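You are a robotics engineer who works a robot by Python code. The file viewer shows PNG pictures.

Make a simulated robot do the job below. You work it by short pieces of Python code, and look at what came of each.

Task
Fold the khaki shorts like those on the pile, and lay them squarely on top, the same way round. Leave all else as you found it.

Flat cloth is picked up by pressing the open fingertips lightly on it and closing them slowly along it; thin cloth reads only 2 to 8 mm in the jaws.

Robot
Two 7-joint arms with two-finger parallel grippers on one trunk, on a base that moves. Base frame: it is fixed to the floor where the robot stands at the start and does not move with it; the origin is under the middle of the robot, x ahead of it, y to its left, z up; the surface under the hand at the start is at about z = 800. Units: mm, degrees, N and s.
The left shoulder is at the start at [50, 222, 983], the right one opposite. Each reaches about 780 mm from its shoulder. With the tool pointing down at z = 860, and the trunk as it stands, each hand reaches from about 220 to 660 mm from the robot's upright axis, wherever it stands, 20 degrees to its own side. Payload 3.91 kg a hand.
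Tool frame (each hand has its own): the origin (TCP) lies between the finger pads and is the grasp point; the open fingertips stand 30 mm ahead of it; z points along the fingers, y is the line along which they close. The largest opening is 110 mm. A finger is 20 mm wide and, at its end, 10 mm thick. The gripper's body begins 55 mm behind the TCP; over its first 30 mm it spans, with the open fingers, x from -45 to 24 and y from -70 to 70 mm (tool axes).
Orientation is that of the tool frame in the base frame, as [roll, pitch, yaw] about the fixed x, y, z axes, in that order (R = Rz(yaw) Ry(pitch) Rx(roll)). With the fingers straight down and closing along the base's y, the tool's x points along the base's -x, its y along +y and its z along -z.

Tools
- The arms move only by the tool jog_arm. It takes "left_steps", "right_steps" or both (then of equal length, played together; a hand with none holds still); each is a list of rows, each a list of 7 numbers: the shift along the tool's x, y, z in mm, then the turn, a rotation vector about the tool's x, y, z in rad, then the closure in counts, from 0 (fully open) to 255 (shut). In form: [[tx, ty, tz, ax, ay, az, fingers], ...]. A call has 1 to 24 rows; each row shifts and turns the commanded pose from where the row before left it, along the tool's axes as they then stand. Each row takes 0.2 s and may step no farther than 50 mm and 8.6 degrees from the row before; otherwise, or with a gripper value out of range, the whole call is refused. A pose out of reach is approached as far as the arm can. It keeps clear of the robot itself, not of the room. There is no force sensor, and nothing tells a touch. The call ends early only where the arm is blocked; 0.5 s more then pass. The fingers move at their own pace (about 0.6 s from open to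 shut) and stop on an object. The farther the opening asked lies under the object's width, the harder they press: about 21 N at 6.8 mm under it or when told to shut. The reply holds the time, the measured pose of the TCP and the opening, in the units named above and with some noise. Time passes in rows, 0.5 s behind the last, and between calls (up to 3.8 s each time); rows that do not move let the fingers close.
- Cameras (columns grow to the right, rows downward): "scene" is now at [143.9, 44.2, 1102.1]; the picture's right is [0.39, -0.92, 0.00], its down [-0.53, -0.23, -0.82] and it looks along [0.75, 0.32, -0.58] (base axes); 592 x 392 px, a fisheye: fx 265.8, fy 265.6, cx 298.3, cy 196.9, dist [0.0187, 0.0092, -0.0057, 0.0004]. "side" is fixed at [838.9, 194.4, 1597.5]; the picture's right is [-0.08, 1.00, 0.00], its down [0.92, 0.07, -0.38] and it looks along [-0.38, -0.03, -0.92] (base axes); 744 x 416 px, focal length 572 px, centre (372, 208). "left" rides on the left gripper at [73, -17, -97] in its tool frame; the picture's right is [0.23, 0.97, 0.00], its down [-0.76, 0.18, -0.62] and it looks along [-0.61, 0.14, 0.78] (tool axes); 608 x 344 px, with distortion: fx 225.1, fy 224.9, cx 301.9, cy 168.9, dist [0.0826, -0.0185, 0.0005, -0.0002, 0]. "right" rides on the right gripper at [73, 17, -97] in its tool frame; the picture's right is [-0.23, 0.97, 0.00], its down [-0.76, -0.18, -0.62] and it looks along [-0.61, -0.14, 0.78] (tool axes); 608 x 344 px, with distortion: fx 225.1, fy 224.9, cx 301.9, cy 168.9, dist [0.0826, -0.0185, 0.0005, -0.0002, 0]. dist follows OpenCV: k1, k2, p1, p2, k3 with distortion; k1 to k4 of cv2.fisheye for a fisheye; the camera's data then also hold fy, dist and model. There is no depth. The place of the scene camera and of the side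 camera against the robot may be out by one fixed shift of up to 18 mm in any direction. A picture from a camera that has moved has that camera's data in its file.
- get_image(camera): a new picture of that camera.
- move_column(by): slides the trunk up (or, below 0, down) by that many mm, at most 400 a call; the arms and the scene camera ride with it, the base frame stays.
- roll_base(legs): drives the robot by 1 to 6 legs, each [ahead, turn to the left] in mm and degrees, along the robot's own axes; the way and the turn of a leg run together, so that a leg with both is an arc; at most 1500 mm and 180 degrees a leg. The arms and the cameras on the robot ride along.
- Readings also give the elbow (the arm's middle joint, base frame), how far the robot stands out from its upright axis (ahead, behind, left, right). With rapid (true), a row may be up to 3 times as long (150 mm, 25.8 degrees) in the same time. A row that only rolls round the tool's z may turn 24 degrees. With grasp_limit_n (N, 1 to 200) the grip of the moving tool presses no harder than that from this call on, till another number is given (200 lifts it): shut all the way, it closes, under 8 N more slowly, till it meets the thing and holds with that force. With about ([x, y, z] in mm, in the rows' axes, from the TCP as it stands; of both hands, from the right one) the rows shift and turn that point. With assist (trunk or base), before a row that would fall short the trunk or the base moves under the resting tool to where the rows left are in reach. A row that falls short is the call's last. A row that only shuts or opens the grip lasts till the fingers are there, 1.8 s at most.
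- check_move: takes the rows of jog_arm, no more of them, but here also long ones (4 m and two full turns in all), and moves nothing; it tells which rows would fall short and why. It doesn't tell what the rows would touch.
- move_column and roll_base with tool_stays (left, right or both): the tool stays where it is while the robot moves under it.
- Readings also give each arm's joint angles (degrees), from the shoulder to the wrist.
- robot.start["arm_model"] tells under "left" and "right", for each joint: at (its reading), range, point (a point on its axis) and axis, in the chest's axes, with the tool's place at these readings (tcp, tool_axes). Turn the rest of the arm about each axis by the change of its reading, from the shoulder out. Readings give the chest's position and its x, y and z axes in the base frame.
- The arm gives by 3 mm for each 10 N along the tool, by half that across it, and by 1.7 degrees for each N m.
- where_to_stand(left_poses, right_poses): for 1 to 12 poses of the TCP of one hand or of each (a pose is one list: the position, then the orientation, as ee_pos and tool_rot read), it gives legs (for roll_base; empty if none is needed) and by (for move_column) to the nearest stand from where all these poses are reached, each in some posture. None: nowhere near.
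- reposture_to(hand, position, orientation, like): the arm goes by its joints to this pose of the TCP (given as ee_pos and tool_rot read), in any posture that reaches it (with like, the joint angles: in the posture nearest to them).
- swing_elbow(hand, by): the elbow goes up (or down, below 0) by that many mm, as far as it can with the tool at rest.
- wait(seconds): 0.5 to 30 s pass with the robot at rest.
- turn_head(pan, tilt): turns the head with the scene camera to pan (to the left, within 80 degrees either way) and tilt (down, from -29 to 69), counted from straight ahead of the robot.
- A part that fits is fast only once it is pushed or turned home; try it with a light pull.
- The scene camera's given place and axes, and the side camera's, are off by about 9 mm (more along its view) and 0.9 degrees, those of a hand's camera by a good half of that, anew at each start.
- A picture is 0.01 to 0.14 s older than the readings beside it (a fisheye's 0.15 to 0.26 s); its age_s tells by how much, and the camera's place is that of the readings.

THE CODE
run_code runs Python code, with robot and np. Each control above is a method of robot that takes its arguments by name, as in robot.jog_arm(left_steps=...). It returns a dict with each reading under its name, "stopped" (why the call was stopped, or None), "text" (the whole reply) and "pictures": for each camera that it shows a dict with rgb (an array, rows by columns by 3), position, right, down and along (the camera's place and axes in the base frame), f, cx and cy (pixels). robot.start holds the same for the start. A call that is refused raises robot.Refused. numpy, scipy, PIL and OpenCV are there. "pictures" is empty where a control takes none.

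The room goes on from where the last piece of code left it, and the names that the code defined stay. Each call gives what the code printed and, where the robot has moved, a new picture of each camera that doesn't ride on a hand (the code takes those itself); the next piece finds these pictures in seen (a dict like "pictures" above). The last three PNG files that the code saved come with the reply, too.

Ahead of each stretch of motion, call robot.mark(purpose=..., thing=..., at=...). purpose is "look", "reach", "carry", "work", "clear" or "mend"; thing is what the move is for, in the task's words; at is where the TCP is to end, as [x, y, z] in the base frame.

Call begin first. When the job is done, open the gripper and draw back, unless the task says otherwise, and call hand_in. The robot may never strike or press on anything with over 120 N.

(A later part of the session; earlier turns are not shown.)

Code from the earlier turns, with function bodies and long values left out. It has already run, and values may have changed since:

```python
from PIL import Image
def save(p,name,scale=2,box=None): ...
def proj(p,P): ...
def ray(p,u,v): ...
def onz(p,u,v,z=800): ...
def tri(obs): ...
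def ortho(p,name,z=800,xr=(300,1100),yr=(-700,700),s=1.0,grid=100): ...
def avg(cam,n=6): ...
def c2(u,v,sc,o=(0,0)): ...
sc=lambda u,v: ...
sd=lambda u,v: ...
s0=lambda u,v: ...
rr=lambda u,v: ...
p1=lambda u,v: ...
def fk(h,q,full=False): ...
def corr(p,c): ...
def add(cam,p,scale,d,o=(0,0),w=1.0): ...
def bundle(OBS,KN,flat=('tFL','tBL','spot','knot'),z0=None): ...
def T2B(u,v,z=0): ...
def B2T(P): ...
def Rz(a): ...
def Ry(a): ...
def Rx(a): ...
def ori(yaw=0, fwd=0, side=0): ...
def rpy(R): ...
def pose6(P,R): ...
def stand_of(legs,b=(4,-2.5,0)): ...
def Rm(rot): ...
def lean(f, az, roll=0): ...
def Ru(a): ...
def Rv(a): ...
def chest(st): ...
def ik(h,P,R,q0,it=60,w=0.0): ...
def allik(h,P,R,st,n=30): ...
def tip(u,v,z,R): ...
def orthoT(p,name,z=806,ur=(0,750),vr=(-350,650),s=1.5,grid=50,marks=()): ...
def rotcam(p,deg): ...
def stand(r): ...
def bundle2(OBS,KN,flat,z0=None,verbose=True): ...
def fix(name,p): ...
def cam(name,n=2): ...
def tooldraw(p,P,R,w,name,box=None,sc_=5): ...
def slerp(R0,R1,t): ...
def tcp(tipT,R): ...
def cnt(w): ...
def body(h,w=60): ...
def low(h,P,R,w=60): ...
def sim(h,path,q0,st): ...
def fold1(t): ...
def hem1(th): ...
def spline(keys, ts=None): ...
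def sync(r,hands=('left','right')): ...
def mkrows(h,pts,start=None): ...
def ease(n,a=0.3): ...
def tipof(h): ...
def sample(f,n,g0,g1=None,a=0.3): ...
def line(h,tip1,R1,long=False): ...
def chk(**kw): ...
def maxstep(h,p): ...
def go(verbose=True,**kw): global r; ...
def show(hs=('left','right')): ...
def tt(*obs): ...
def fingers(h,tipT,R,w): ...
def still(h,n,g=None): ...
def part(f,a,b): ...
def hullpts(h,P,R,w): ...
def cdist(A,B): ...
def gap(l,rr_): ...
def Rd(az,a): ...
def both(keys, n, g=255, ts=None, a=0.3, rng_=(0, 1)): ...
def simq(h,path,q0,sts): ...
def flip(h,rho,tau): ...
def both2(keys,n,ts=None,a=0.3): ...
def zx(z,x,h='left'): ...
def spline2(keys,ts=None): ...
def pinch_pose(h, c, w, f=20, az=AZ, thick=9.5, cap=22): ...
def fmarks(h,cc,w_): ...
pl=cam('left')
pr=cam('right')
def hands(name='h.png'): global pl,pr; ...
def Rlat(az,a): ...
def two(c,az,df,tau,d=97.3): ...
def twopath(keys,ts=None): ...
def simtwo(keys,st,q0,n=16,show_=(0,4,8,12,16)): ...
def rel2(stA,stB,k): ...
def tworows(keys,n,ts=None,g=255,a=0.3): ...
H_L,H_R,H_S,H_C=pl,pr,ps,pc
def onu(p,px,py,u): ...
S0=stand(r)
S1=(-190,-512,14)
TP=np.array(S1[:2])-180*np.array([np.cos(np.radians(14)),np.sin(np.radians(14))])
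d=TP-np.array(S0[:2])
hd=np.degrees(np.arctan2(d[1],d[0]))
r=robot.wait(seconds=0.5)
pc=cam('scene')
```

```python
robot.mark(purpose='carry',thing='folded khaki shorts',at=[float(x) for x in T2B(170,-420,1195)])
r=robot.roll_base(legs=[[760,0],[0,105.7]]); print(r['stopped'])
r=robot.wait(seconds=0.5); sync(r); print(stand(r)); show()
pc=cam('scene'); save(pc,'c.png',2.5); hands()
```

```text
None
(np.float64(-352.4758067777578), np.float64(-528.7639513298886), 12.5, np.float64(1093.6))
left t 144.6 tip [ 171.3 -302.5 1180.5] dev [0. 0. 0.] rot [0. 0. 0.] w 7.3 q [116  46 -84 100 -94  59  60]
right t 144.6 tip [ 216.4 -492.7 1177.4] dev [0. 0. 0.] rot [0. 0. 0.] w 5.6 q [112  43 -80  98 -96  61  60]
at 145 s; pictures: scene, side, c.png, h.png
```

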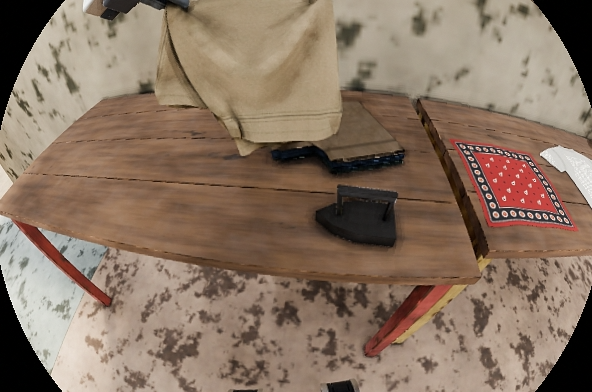

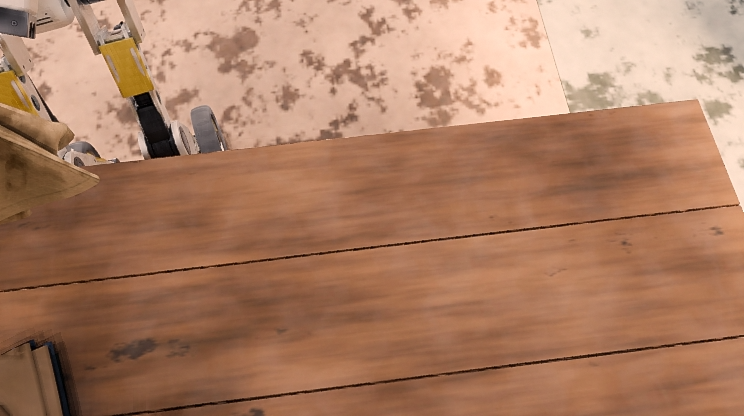

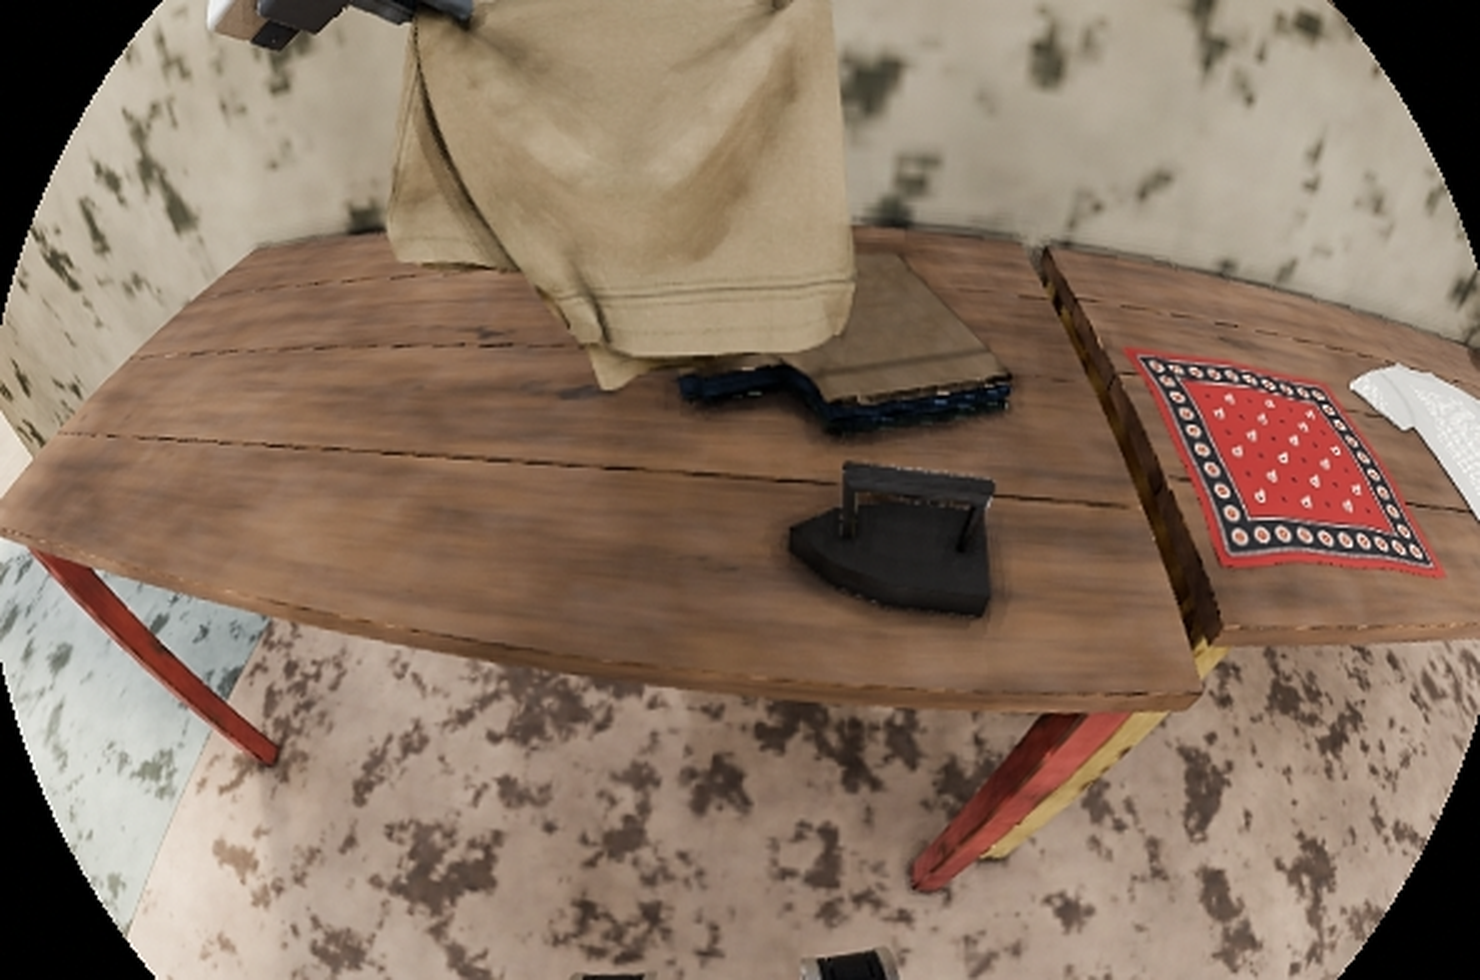

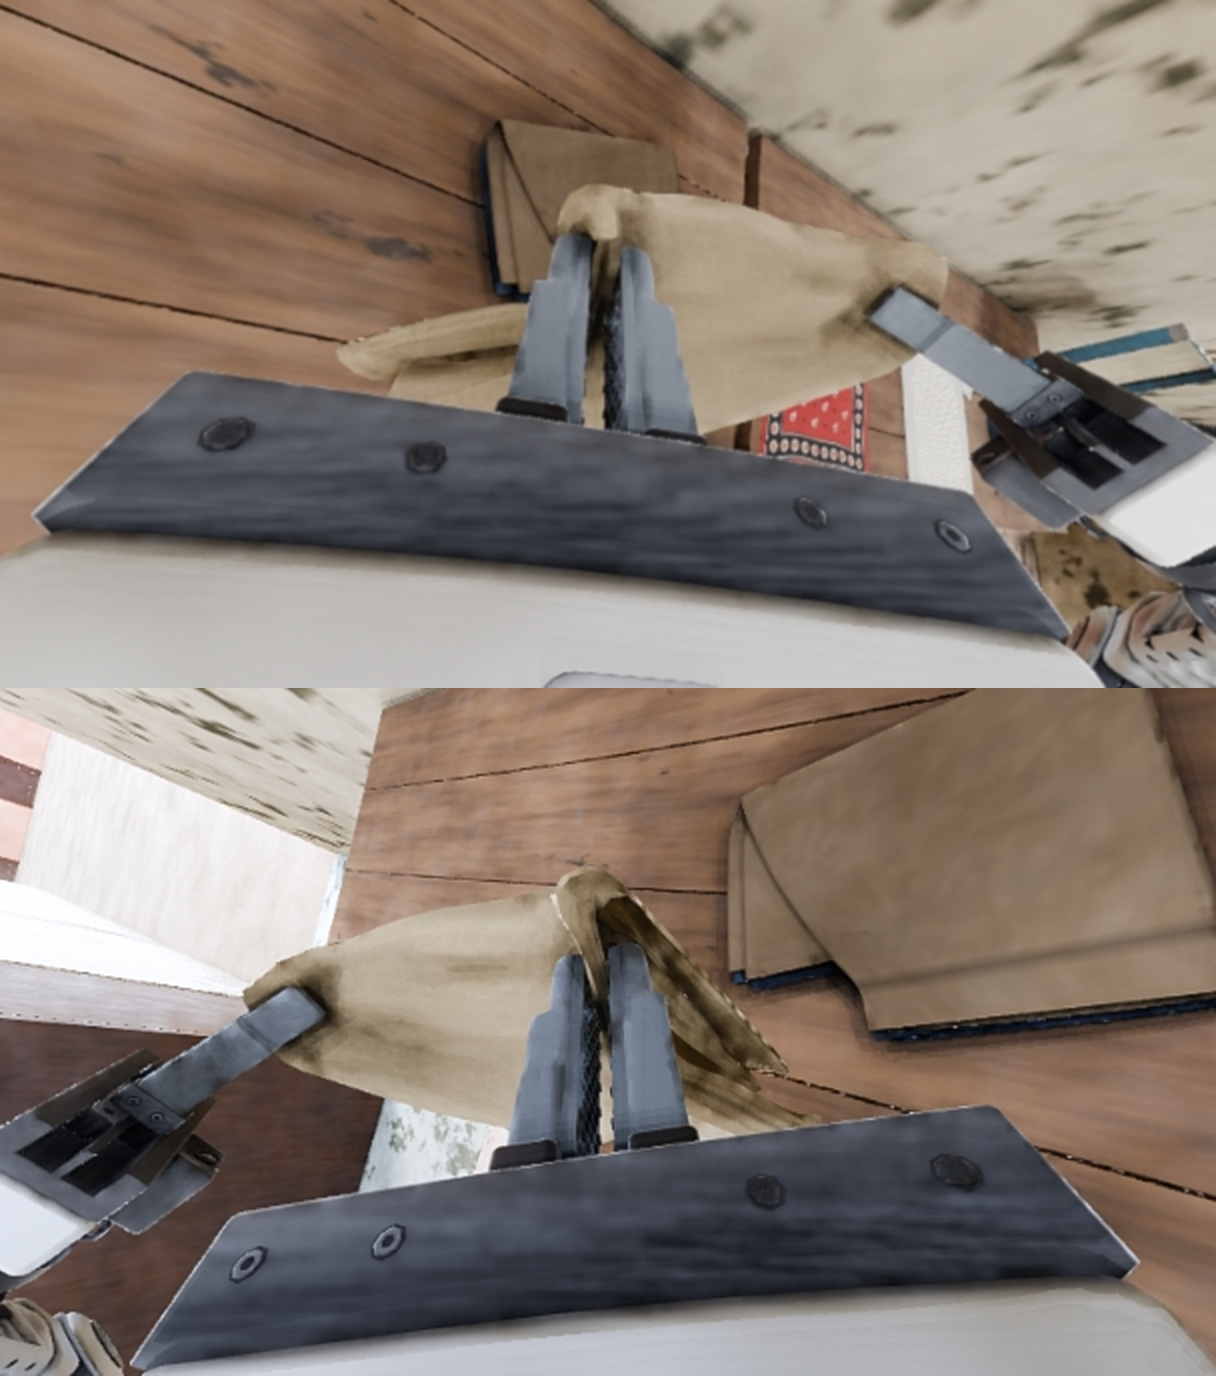

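```python
A_L,A_R,A_C,A_S=cam('left',6),cam('right',6),cam('scene',6),cam('side',6)
save(A_L,'l.png',10,(225,45,365,160)); save(A_R,'r.png',6,(350,0,608,190))
ims=[orthoT(p,None,z=842,ur=(150,620),vr=(-760,-300),s=1.6) for p in (A_L,A_R)]
I=Image.new('RGB',(sum(i.width for i in ims),ims[0].height)); x=0
for i in ims: I.paste(i,(x,0)); x+=i.width
I.save('o.png')
```

```text
at 145 s; pictures: l.png, r.png, o.png
```

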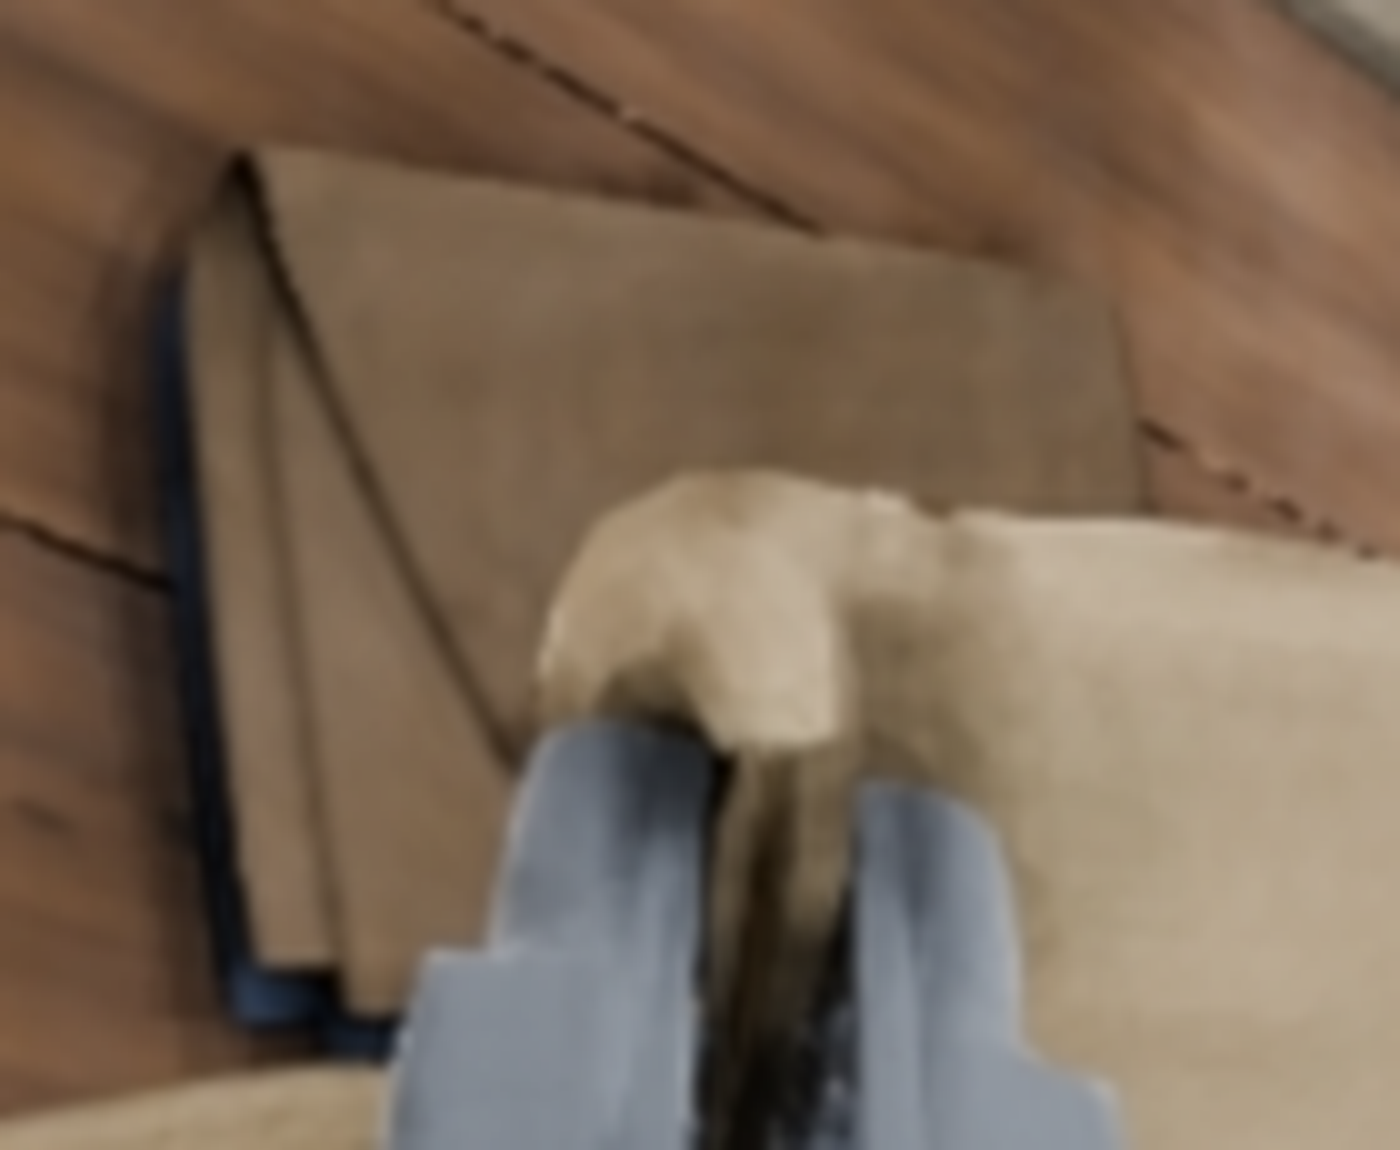

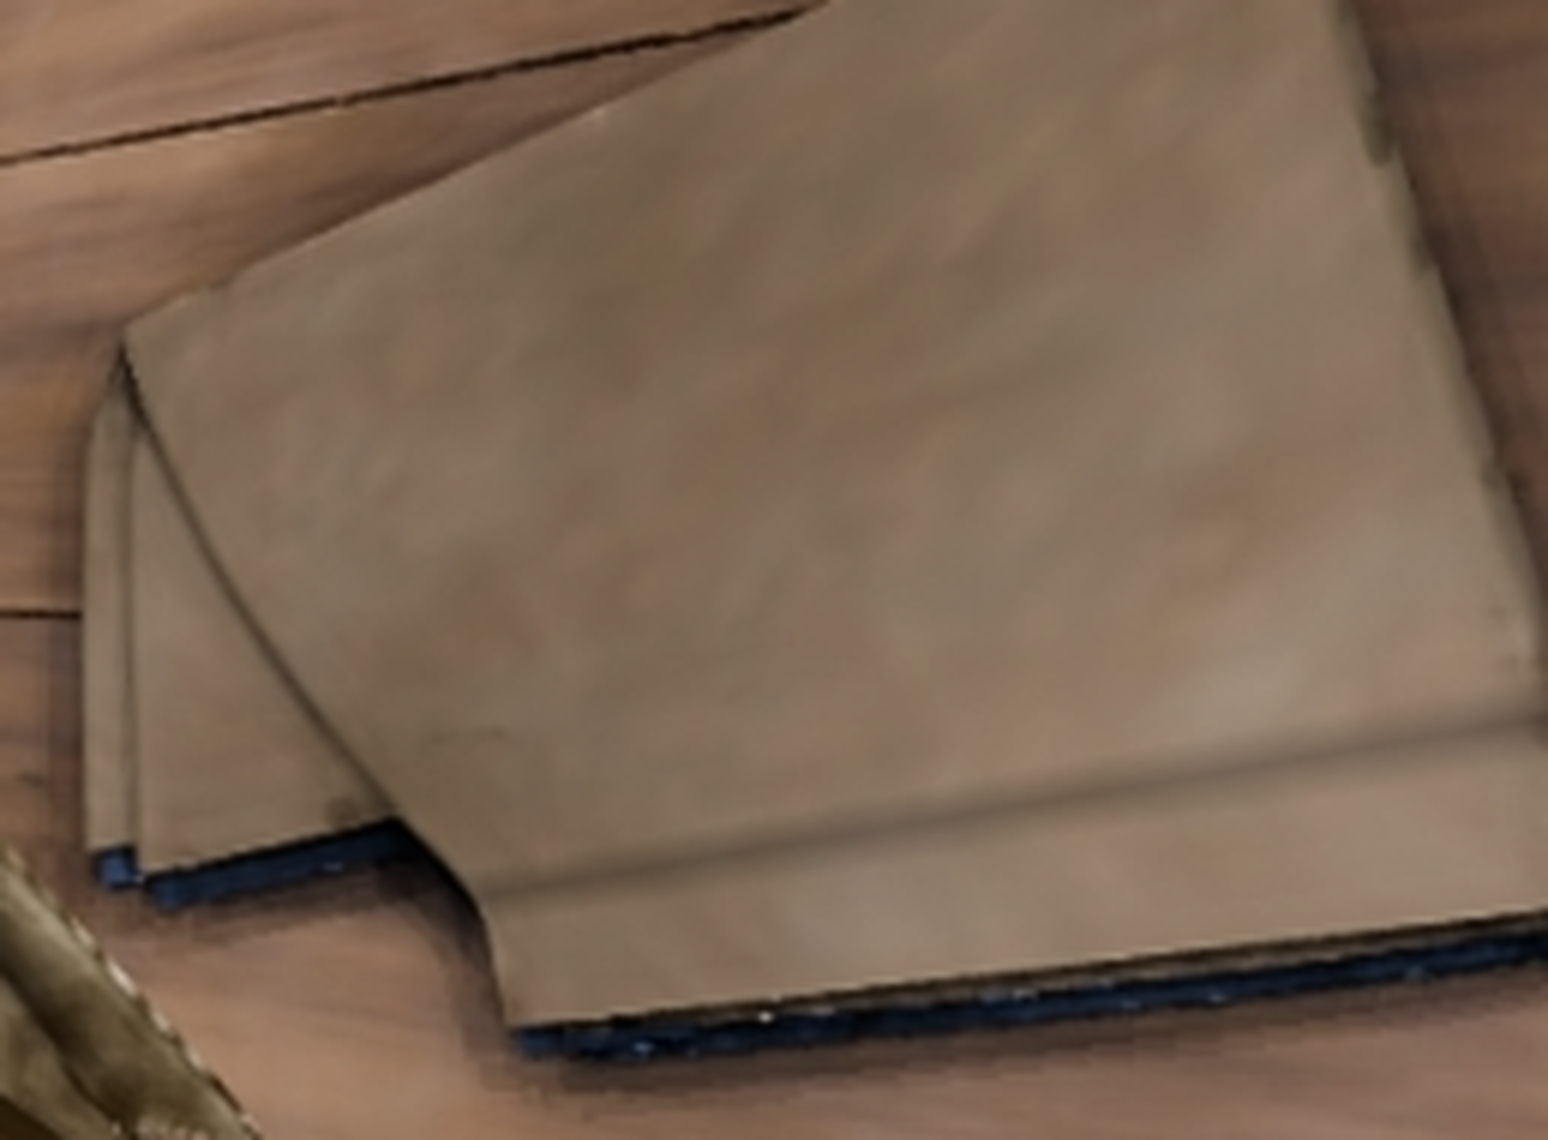

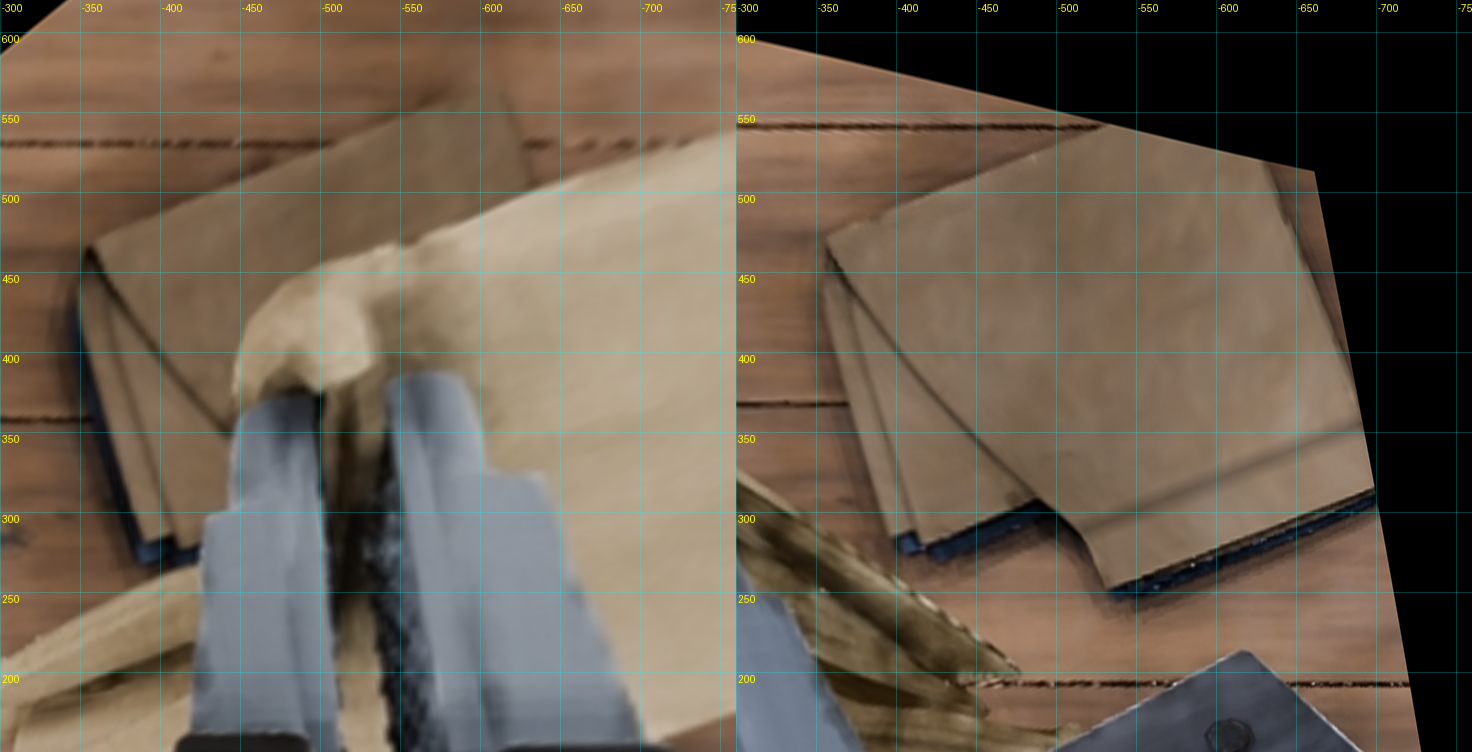

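```python
def zz(p,x,y,s,box): return (p,(box[0]*s+x)*2/s,(box[1]*s+y)*2/s,2)
print('FL',tt(zz(A_L,250,148,10,(225,45)),zz(A_R,125,330,6,(350,0))))
print('leg1',tt(zz(A_L,255,965,10,(225,45)),zz(A_R,90,850,6,(350,0)),(A_S,2*48,2*345,2)))
print('leg2',tt(zz(A_L,350,1012,10,(225,45)),zz(A_R,142,875,6,(350,0)),(A_S,2*30,2*343,2)))
print('WL',tt(zz(A_R,508,1028,6,(350,0)),(A_C,828*0.8,402*0.8,2),(H_C,519*2,154*2,2)))
print('WR',tt((A_C,1010*0.8,373*0.8,2),(H_C,537*2,139*2,2)))
AZP=21.3; A=np.array([np.cos(np.radians(AZP)),np.sin(np.radians(AZP))]); CF=np.array([503,-484.]); ZP=845
def key(b,h,df,tau,d=97.3,dl=0): return [*(CF-b*A+dl*np.array([-A[1],A[0]])),ZP+h,AZP,df,tau,d]
Sn=stand(r); cur=[*((tipof('left')+tipof('right'))/2),0+Sn[2]+0.9,30,28,97.3]
qn={h:r[h+'_joint angles'] for h in('left','right')}
for leg in([180,0],[185,-4],[190,2]):
    x,y,hh=stand_of([leg],Sn[:3]); S1=(x,y,hh,1093); print(leg,np.round(S1))
    lay=[rel2(Sn,S1,cur),key(228,262,24,28),key(178,178,18,28),key(70,65,10,28),key(0,17,5,28)]
    simtwo(lay,S1,qn,show_=(4,8,16))
```

```text
FL (array([ 469.9, -356.6,  841.5]), array([1.2, 1.2]))
leg1 (array([ 284.6, -392.7,  833.5]), array([0.3, 2.2, 1.9]))
leg2 (array([ 279.1, -414.6,  836.8]), array([0.2, 1.2, 1.3]))
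WL (array([ 247.1, -534.3,  841.5]), array([5.4, 0.8, 5.6]))
WR (array([ 306.4, -707.7,  851.9]), array([1.7, 1.7]))
[180, 0] [-177. -490.   12. 1093.]
   left 4 [ 123.   15.  -89.  115. -108.   74.  116.] 0.0 [  50. -151. 1253.]
   left 8 [ 112.   17.  -96.  111. -115.   65.  114.] 0.0 [  72. -137. 1202.]
   left 16 [  89.    8. -101.   58.  -96.   44.   68.] 0.0 [ 110. -178. 1084.]
  maxerr 0.2
   right 4 [104.  83. -74. 113. -68.  65.  24.] 0.0 [  36. -970. 1112.]
   right 8 [ 96.  76. -81. 106. -72.  58.  20.] 0.0 [  71. -953. 1105.]
   right 16 [ 83.  29. -85.  34. -64.  64.  -9.] 0.2 [ 209. -764. 1061.]
  maxerr 0.2
[185, -4] [-171. -495.    8. 1093.]
   left 4 [ 124.   20.  -89.  119. -108.   77.  118.] 0.0 [  68. -150. 1253.]
   left 8 [ 113.   23.  -97.  116. -116.   68.  116.] 0.0 [  89. -133. 1201.]
   left 16 [  91.   16. -103.   67.  -99.   44.   75.] 0.0 [ 124. -161. 1092.]
  maxerr 0.2
   right 4 [103.  77. -74. 112. -69.  64.  25.] 0.0 [  38. -977. 1118.]
   right 8 [ 95.  69. -81. 104. -73.  58.  21.] 0.0 [  74. -957. 1107.]
   right 16 [ 83.  20. -83.  26. -65.  66. -12.] 0.4 [ 205. -749. 1060.]
  maxerr 0.4
[190, 2] [-168. -484.   14. 1093.]
   left 4 [ 124.   13.  -88.  114. -108.   74.  117.] 0.0 [  51. -151. 1257.]
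   left 8 [ 113.   14.  -96.  110. -115.   65.  114.] 0.0 [  74. -137. 1205.]
   left 16 [  89.    5. -101.   58.  -96.   44.   69.] 0.0 [ 112. -176. 1085.]
  maxerr 0.3
   right 4 [105.  88. -74. 115. -67.  66.  24.] 0.0 [  37. -967. 1106.]
   right 8 [ 97.  81. -82. 109. -71.  58.  20.] 0.0 [  71. -953. 1104.]
   right 16 [ 83.  38. -87.  46. -63.  61.  -4.] 0.1 [ 216. -787. 1063.]
  maxerr 0.3
at 145 s; pictures: none, as the robot has not moved
```

```python
robot.mark(purpose='carry',thing='folded khaki shorts',at=[float(x) for x in T2B(345,-255,1195)])
r=robot.roll_base(legs=[[190,0]]); print(r['stopped'])
r=robot.wait(seconds=0.5); sync(r); print(stand(r)); show()
pc=cam('scene'); save(pc,'c.png',2.5); hands()
ims=[orthoT(p,None,z=842,ur=(150,620),vr=(-760,-300),s=1.6,marks=[np.array([(470,-356),(566,-610),(316,-710),(251,-532),(308,-490),(279,-414),(284,-393),(470,-356)])]) for p in (pl,pr)]
I=Image.new('RGB',(sum(i.width for i in ims),ims[0].height)); x=0
for i in ims: I.paste(i,(x,0)); x+=i.width
I.save('o.png')
```

```text
None
(np.float64(-167.7553047790173), np.float64(-488.0744423462044), 12.600000000000001, np.float64(1093.5))
left t 147.3 tip [ 355.9 -262.1 1180. ] dev [0. 0. 0.] rot [0. 0. 0.] w 7.3 q [116  46 -84 100 -94  59  60]
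right t 147.3 tip [ 401.3 -450.1 1178.1] dev [0. 0. 0.] rot [0. 0. 0.] w 5.6 q [112  43 -80  98 -96  61  60]
at 148 s; pictures: scene, side, c.png, h.png, o.png
```

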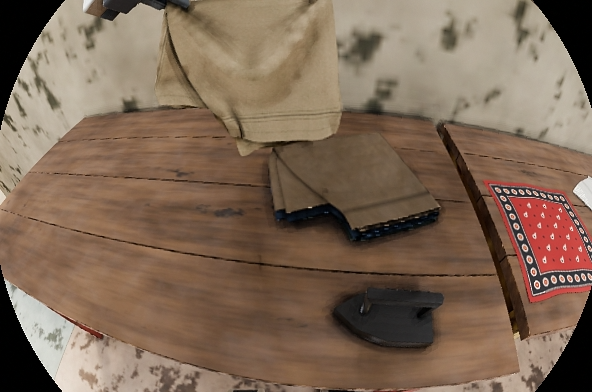

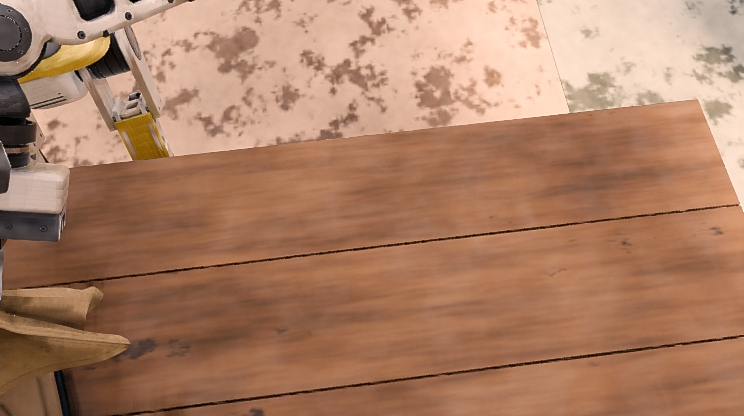

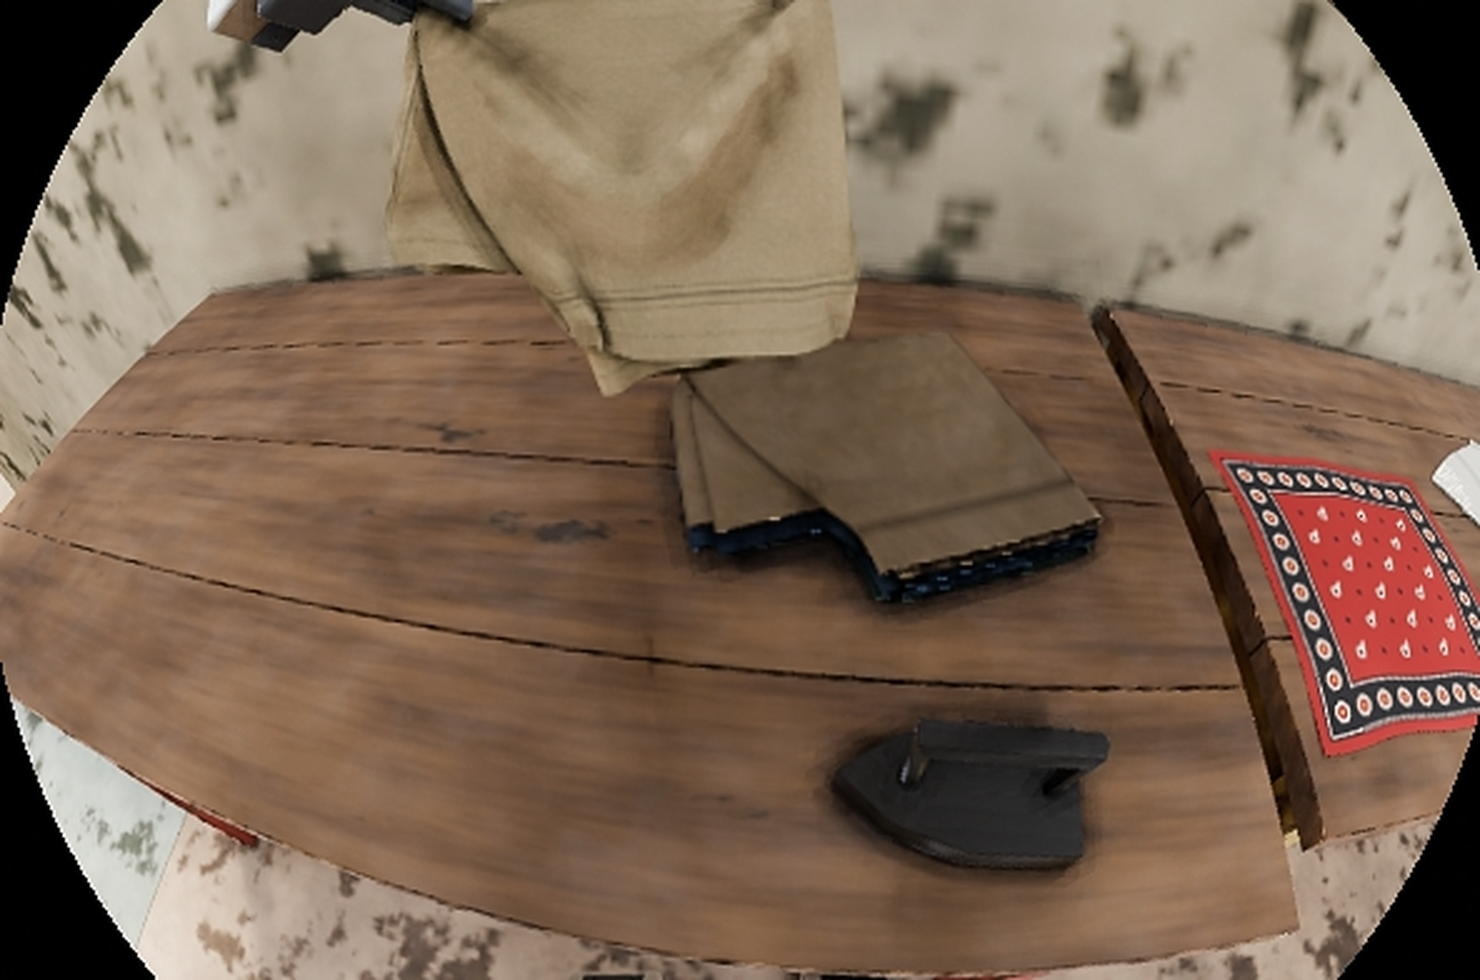

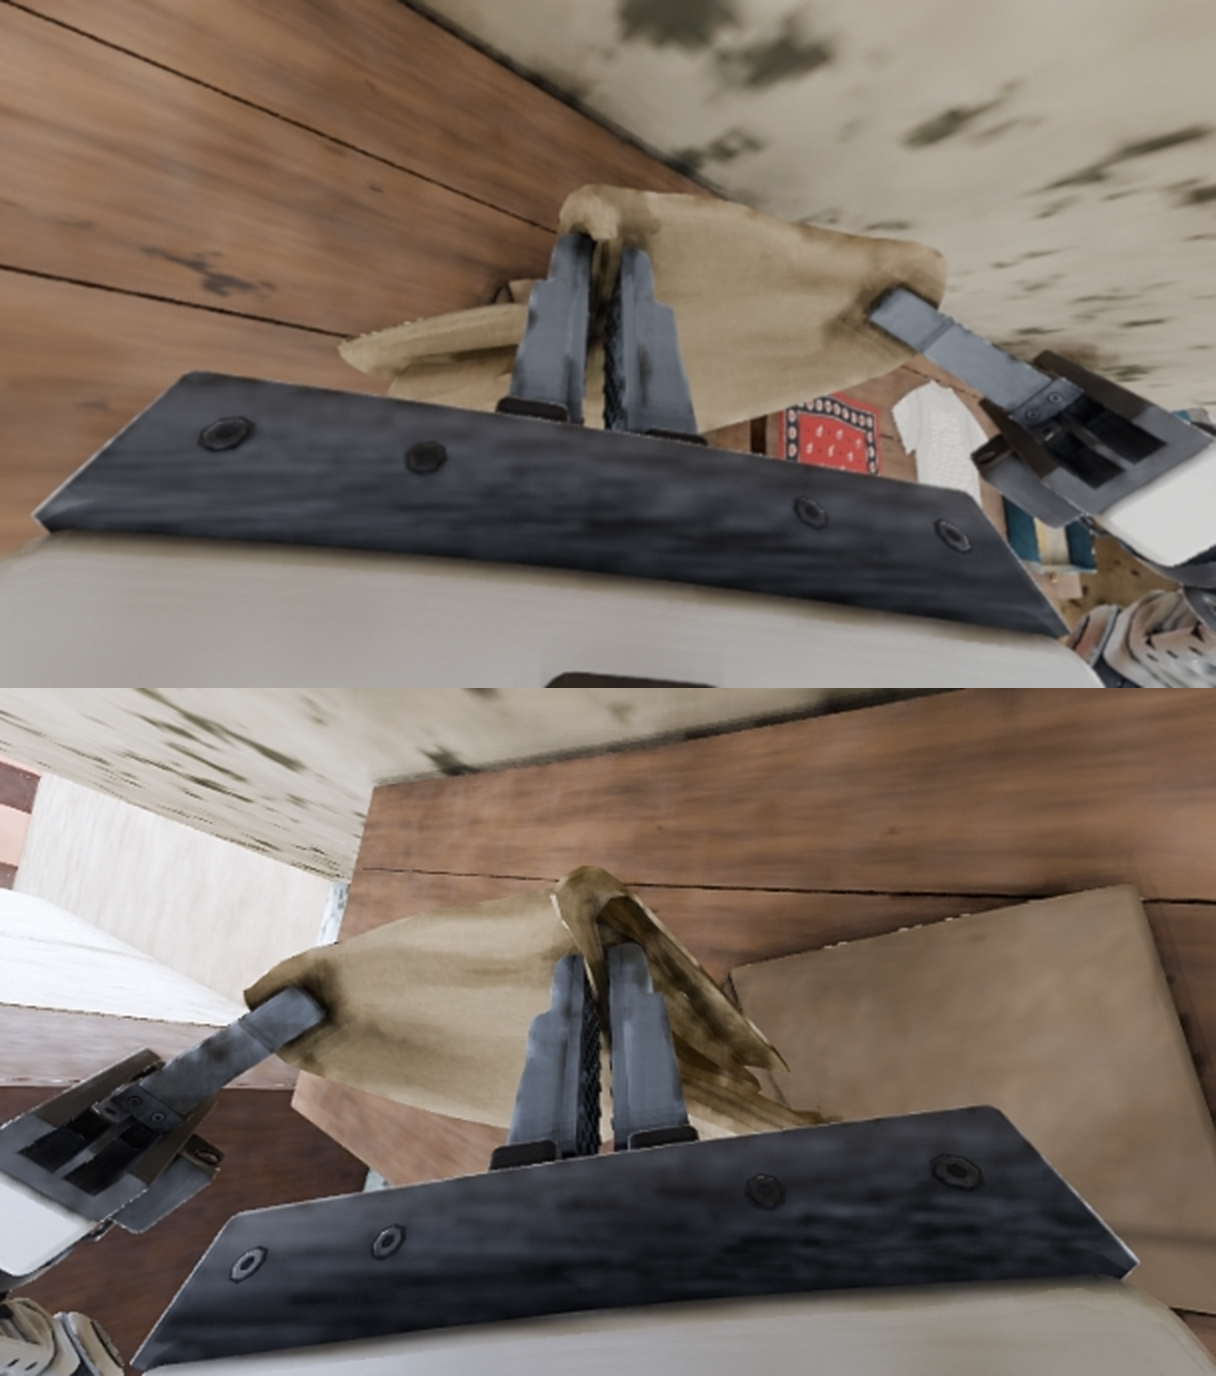

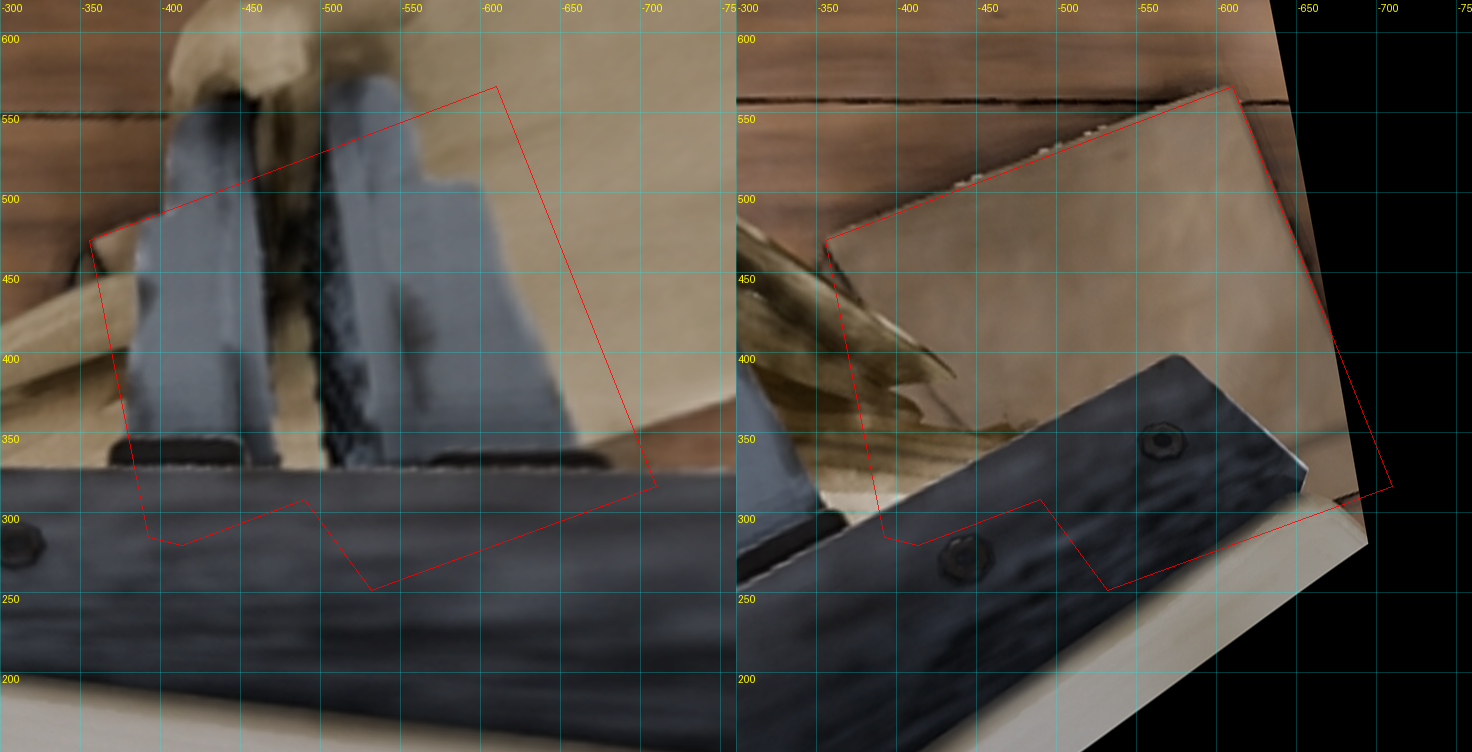

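```python
ZP=843
tl,tr=tipof('left'),tipof('right'); cur=[*((tl+tr)/2),np.degrees(np.arctan2(tr[0]-tl[0],tl[1]-tr[1])),30,28,97.3]; print(np.round(cur,1))
k0=key(215,272,24,28); mid=(np.array(cur)+np.array(k0))/2; mid[2]+=12
L,Rr=tworows([cur,mid,k0],15,a=0.45)
lay=[k0,key(200,222,21,28),key(174,178,18,28),key(126,120,14,28),key(70,65,10,28),key(0,17,5,28)]
L2,R2=tworows(lay,9,a=0.01)
print(maxstep('left',L),maxstep('right',Rr))
w=chk(left=L+L2,right=Rr+R2)
c_,C_=chest(stand(r))
for p in L[-1:]+L2[:3]: print(np.round(C_.T@(p[0]-190*p[1][:,2]-c_)))
robot.mark(purpose='carry',thing='folded khaki shorts',at=[float(x) for x in L[-1][0]])
if 'every row' in w['text']:
    go(left=L,right=Rr)
    pc=cam('scene'); save(pc,'c.png',2.5); hands()
```

```text
[ 378.6 -356.1 1179.1   13.6   30.    28.    97.3]
(np.float64(25.5), np.float64(1.1)) (np.float64(23.6), np.float64(1.1))
every row is in reach
[272.  -4. 158.]
[283.  -3. 133.]
[297.  -1. 111.]
[315.   2.  91.]
left t 152.6 tip [ 265.3 -471.2 1115.3] dev [-2.   0.2  0.3] rot [ 0.2 -0.2 -0.3] w 7.3 q [ 123   16  -88  114 -107   74  114]
right t 152.6 tip [ 335.5 -652.7 1115.8] dev [-2.5  0.1  0.8] rot [-0.1 -0.3  0.1] w 5.6 q [103  82 -71 112 -68  66  25]
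at 153 s; pictures: scene, side, c.png, h.png
```

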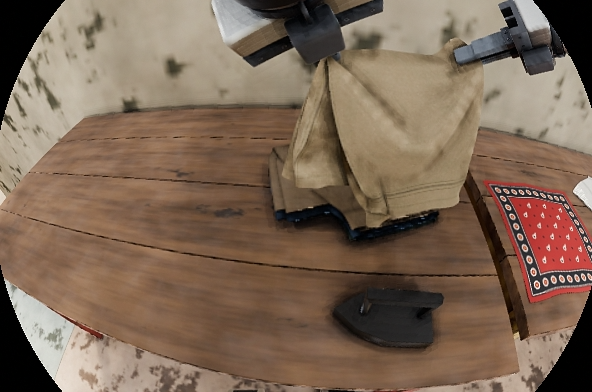

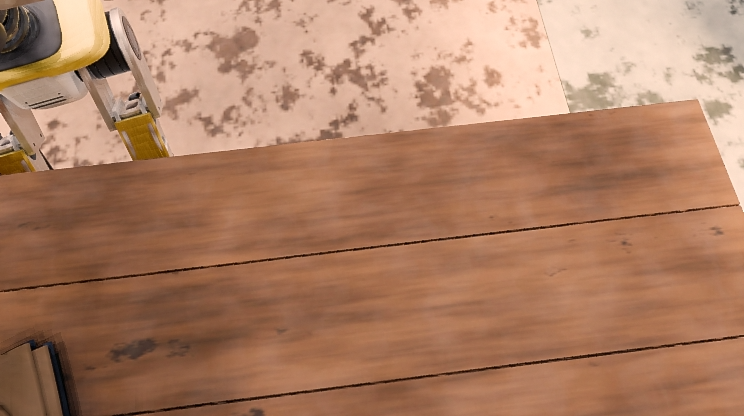

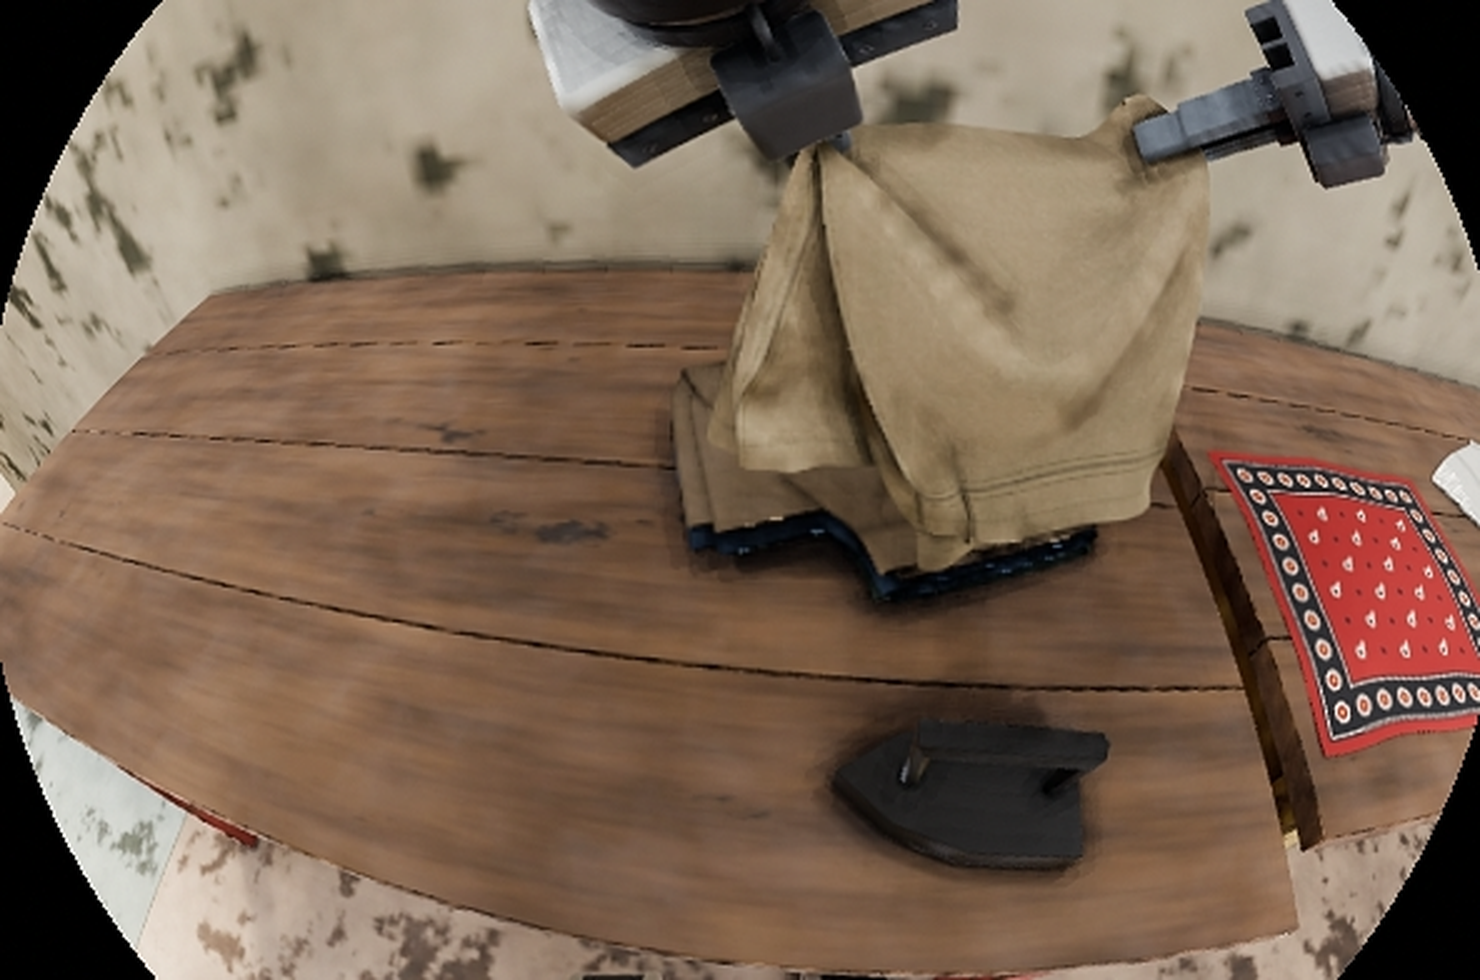

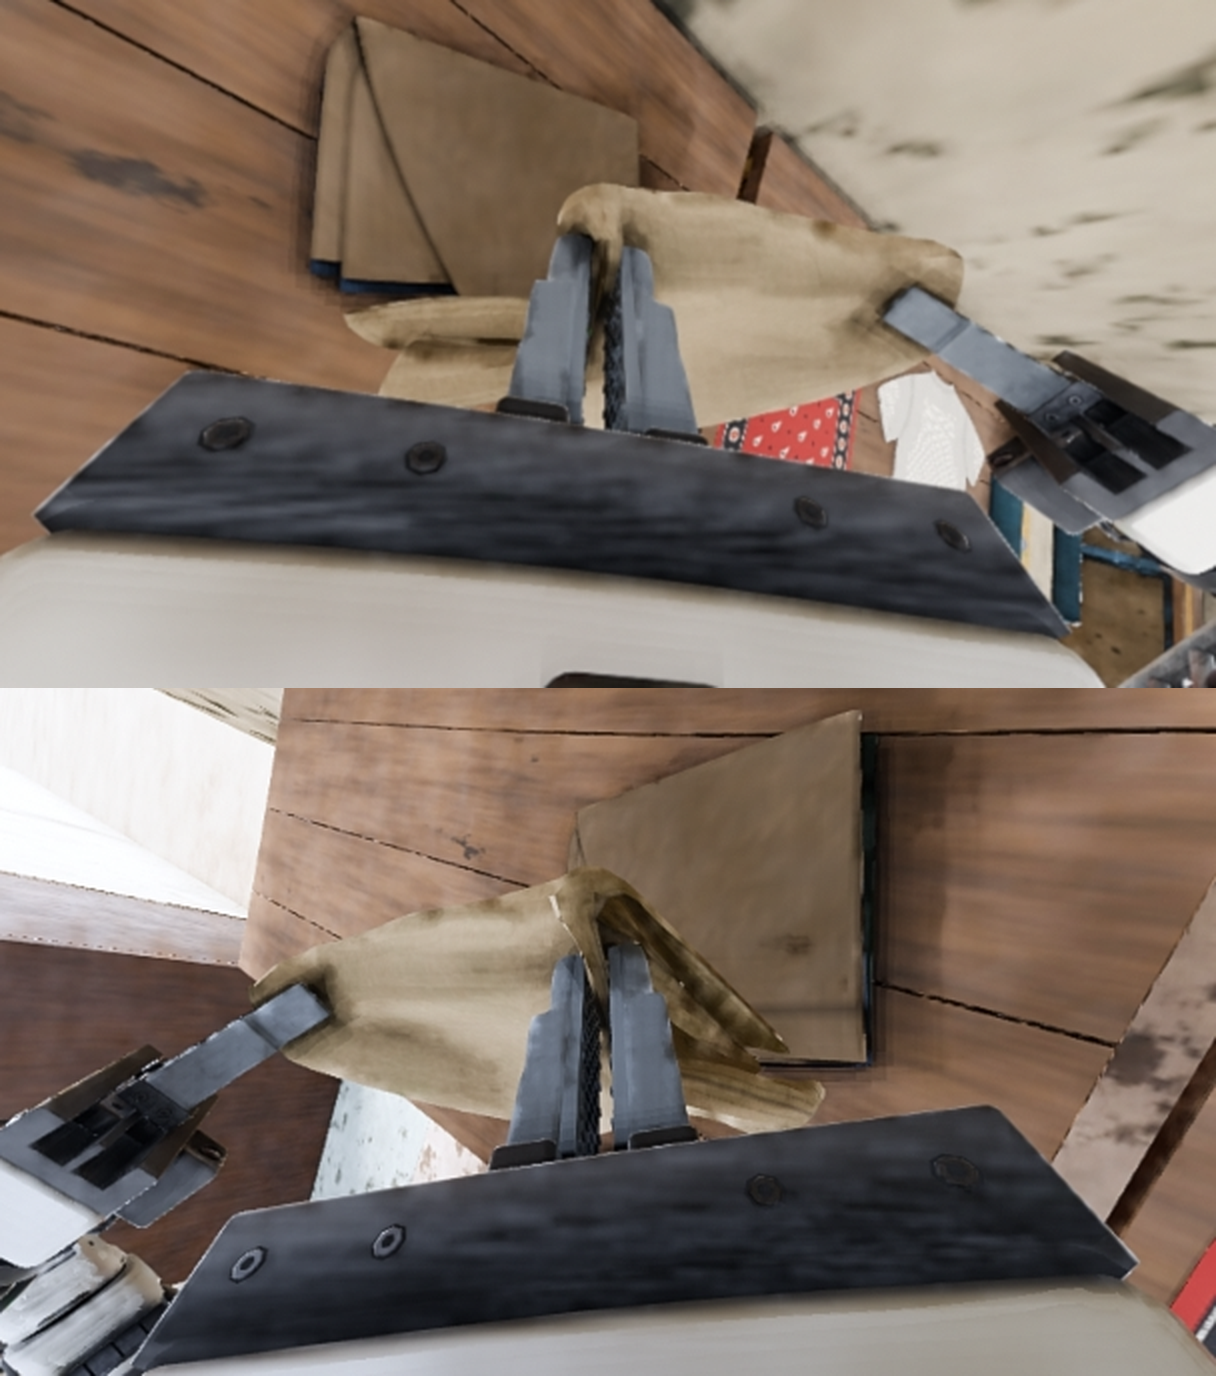

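```python
FC=np.array([518,-483.]); LAT=np.array([-A[1],A[0]])
def loc(X): X=np.array(X,float); d=X[:2]-FC; return np.round([d@A,d@LAT,X[2]-ZP])
X,e=tt((pc,708*.8,437*.8,2),(pl,345,318,2)); print('hem out',loc(X),e)
X,e=tt((pc,1145*.8,512*.8,2),(pr,820,418,2)); print('waist R',loc(X),e)
for z in(843,853,863,873): print('WL low',loc(B2T(onz(pc,928/2.5,572/2.5,z))))
print('pile',[loc((*p,843)) for p in [(470,-356),(566,-610),(316,-710),(251,-532),(308,-490),(279,-414),(284,-393)]])
print('head pile WL',loc(B2T(onz(pc,884/2.5,572/2.5,843))))
print(loc(tipof('left')),loc(tipof('right')))
save(cam('scene',6),'c.png',7,(260,30,500,260))
```

```text
hem out [-238.  158.  118.] [1.3 1.3]
waist R [-304. -123.   52.] [9.5 9.5]
WL low [-279.   19.    0.]
WL low [-285.   24.   10.]
WL low [-292.   29.   20.]
WL low [-298.   35.   30.]
pile [array([  1., 136.,   0.]), array([  -1., -136.,    0.]), array([-271., -138.,    0.]), array([-267.,   51.,    0.]), array([-198.,   70.,    0.]), array([-198.,  151.,    0.]), array([-185.,  169.,    0.])]
head pile WL [-270.   48.    0.]
[-229.  102.  272.] [-229.  -93.  272.]
at 153 s; pictures: c.png
```

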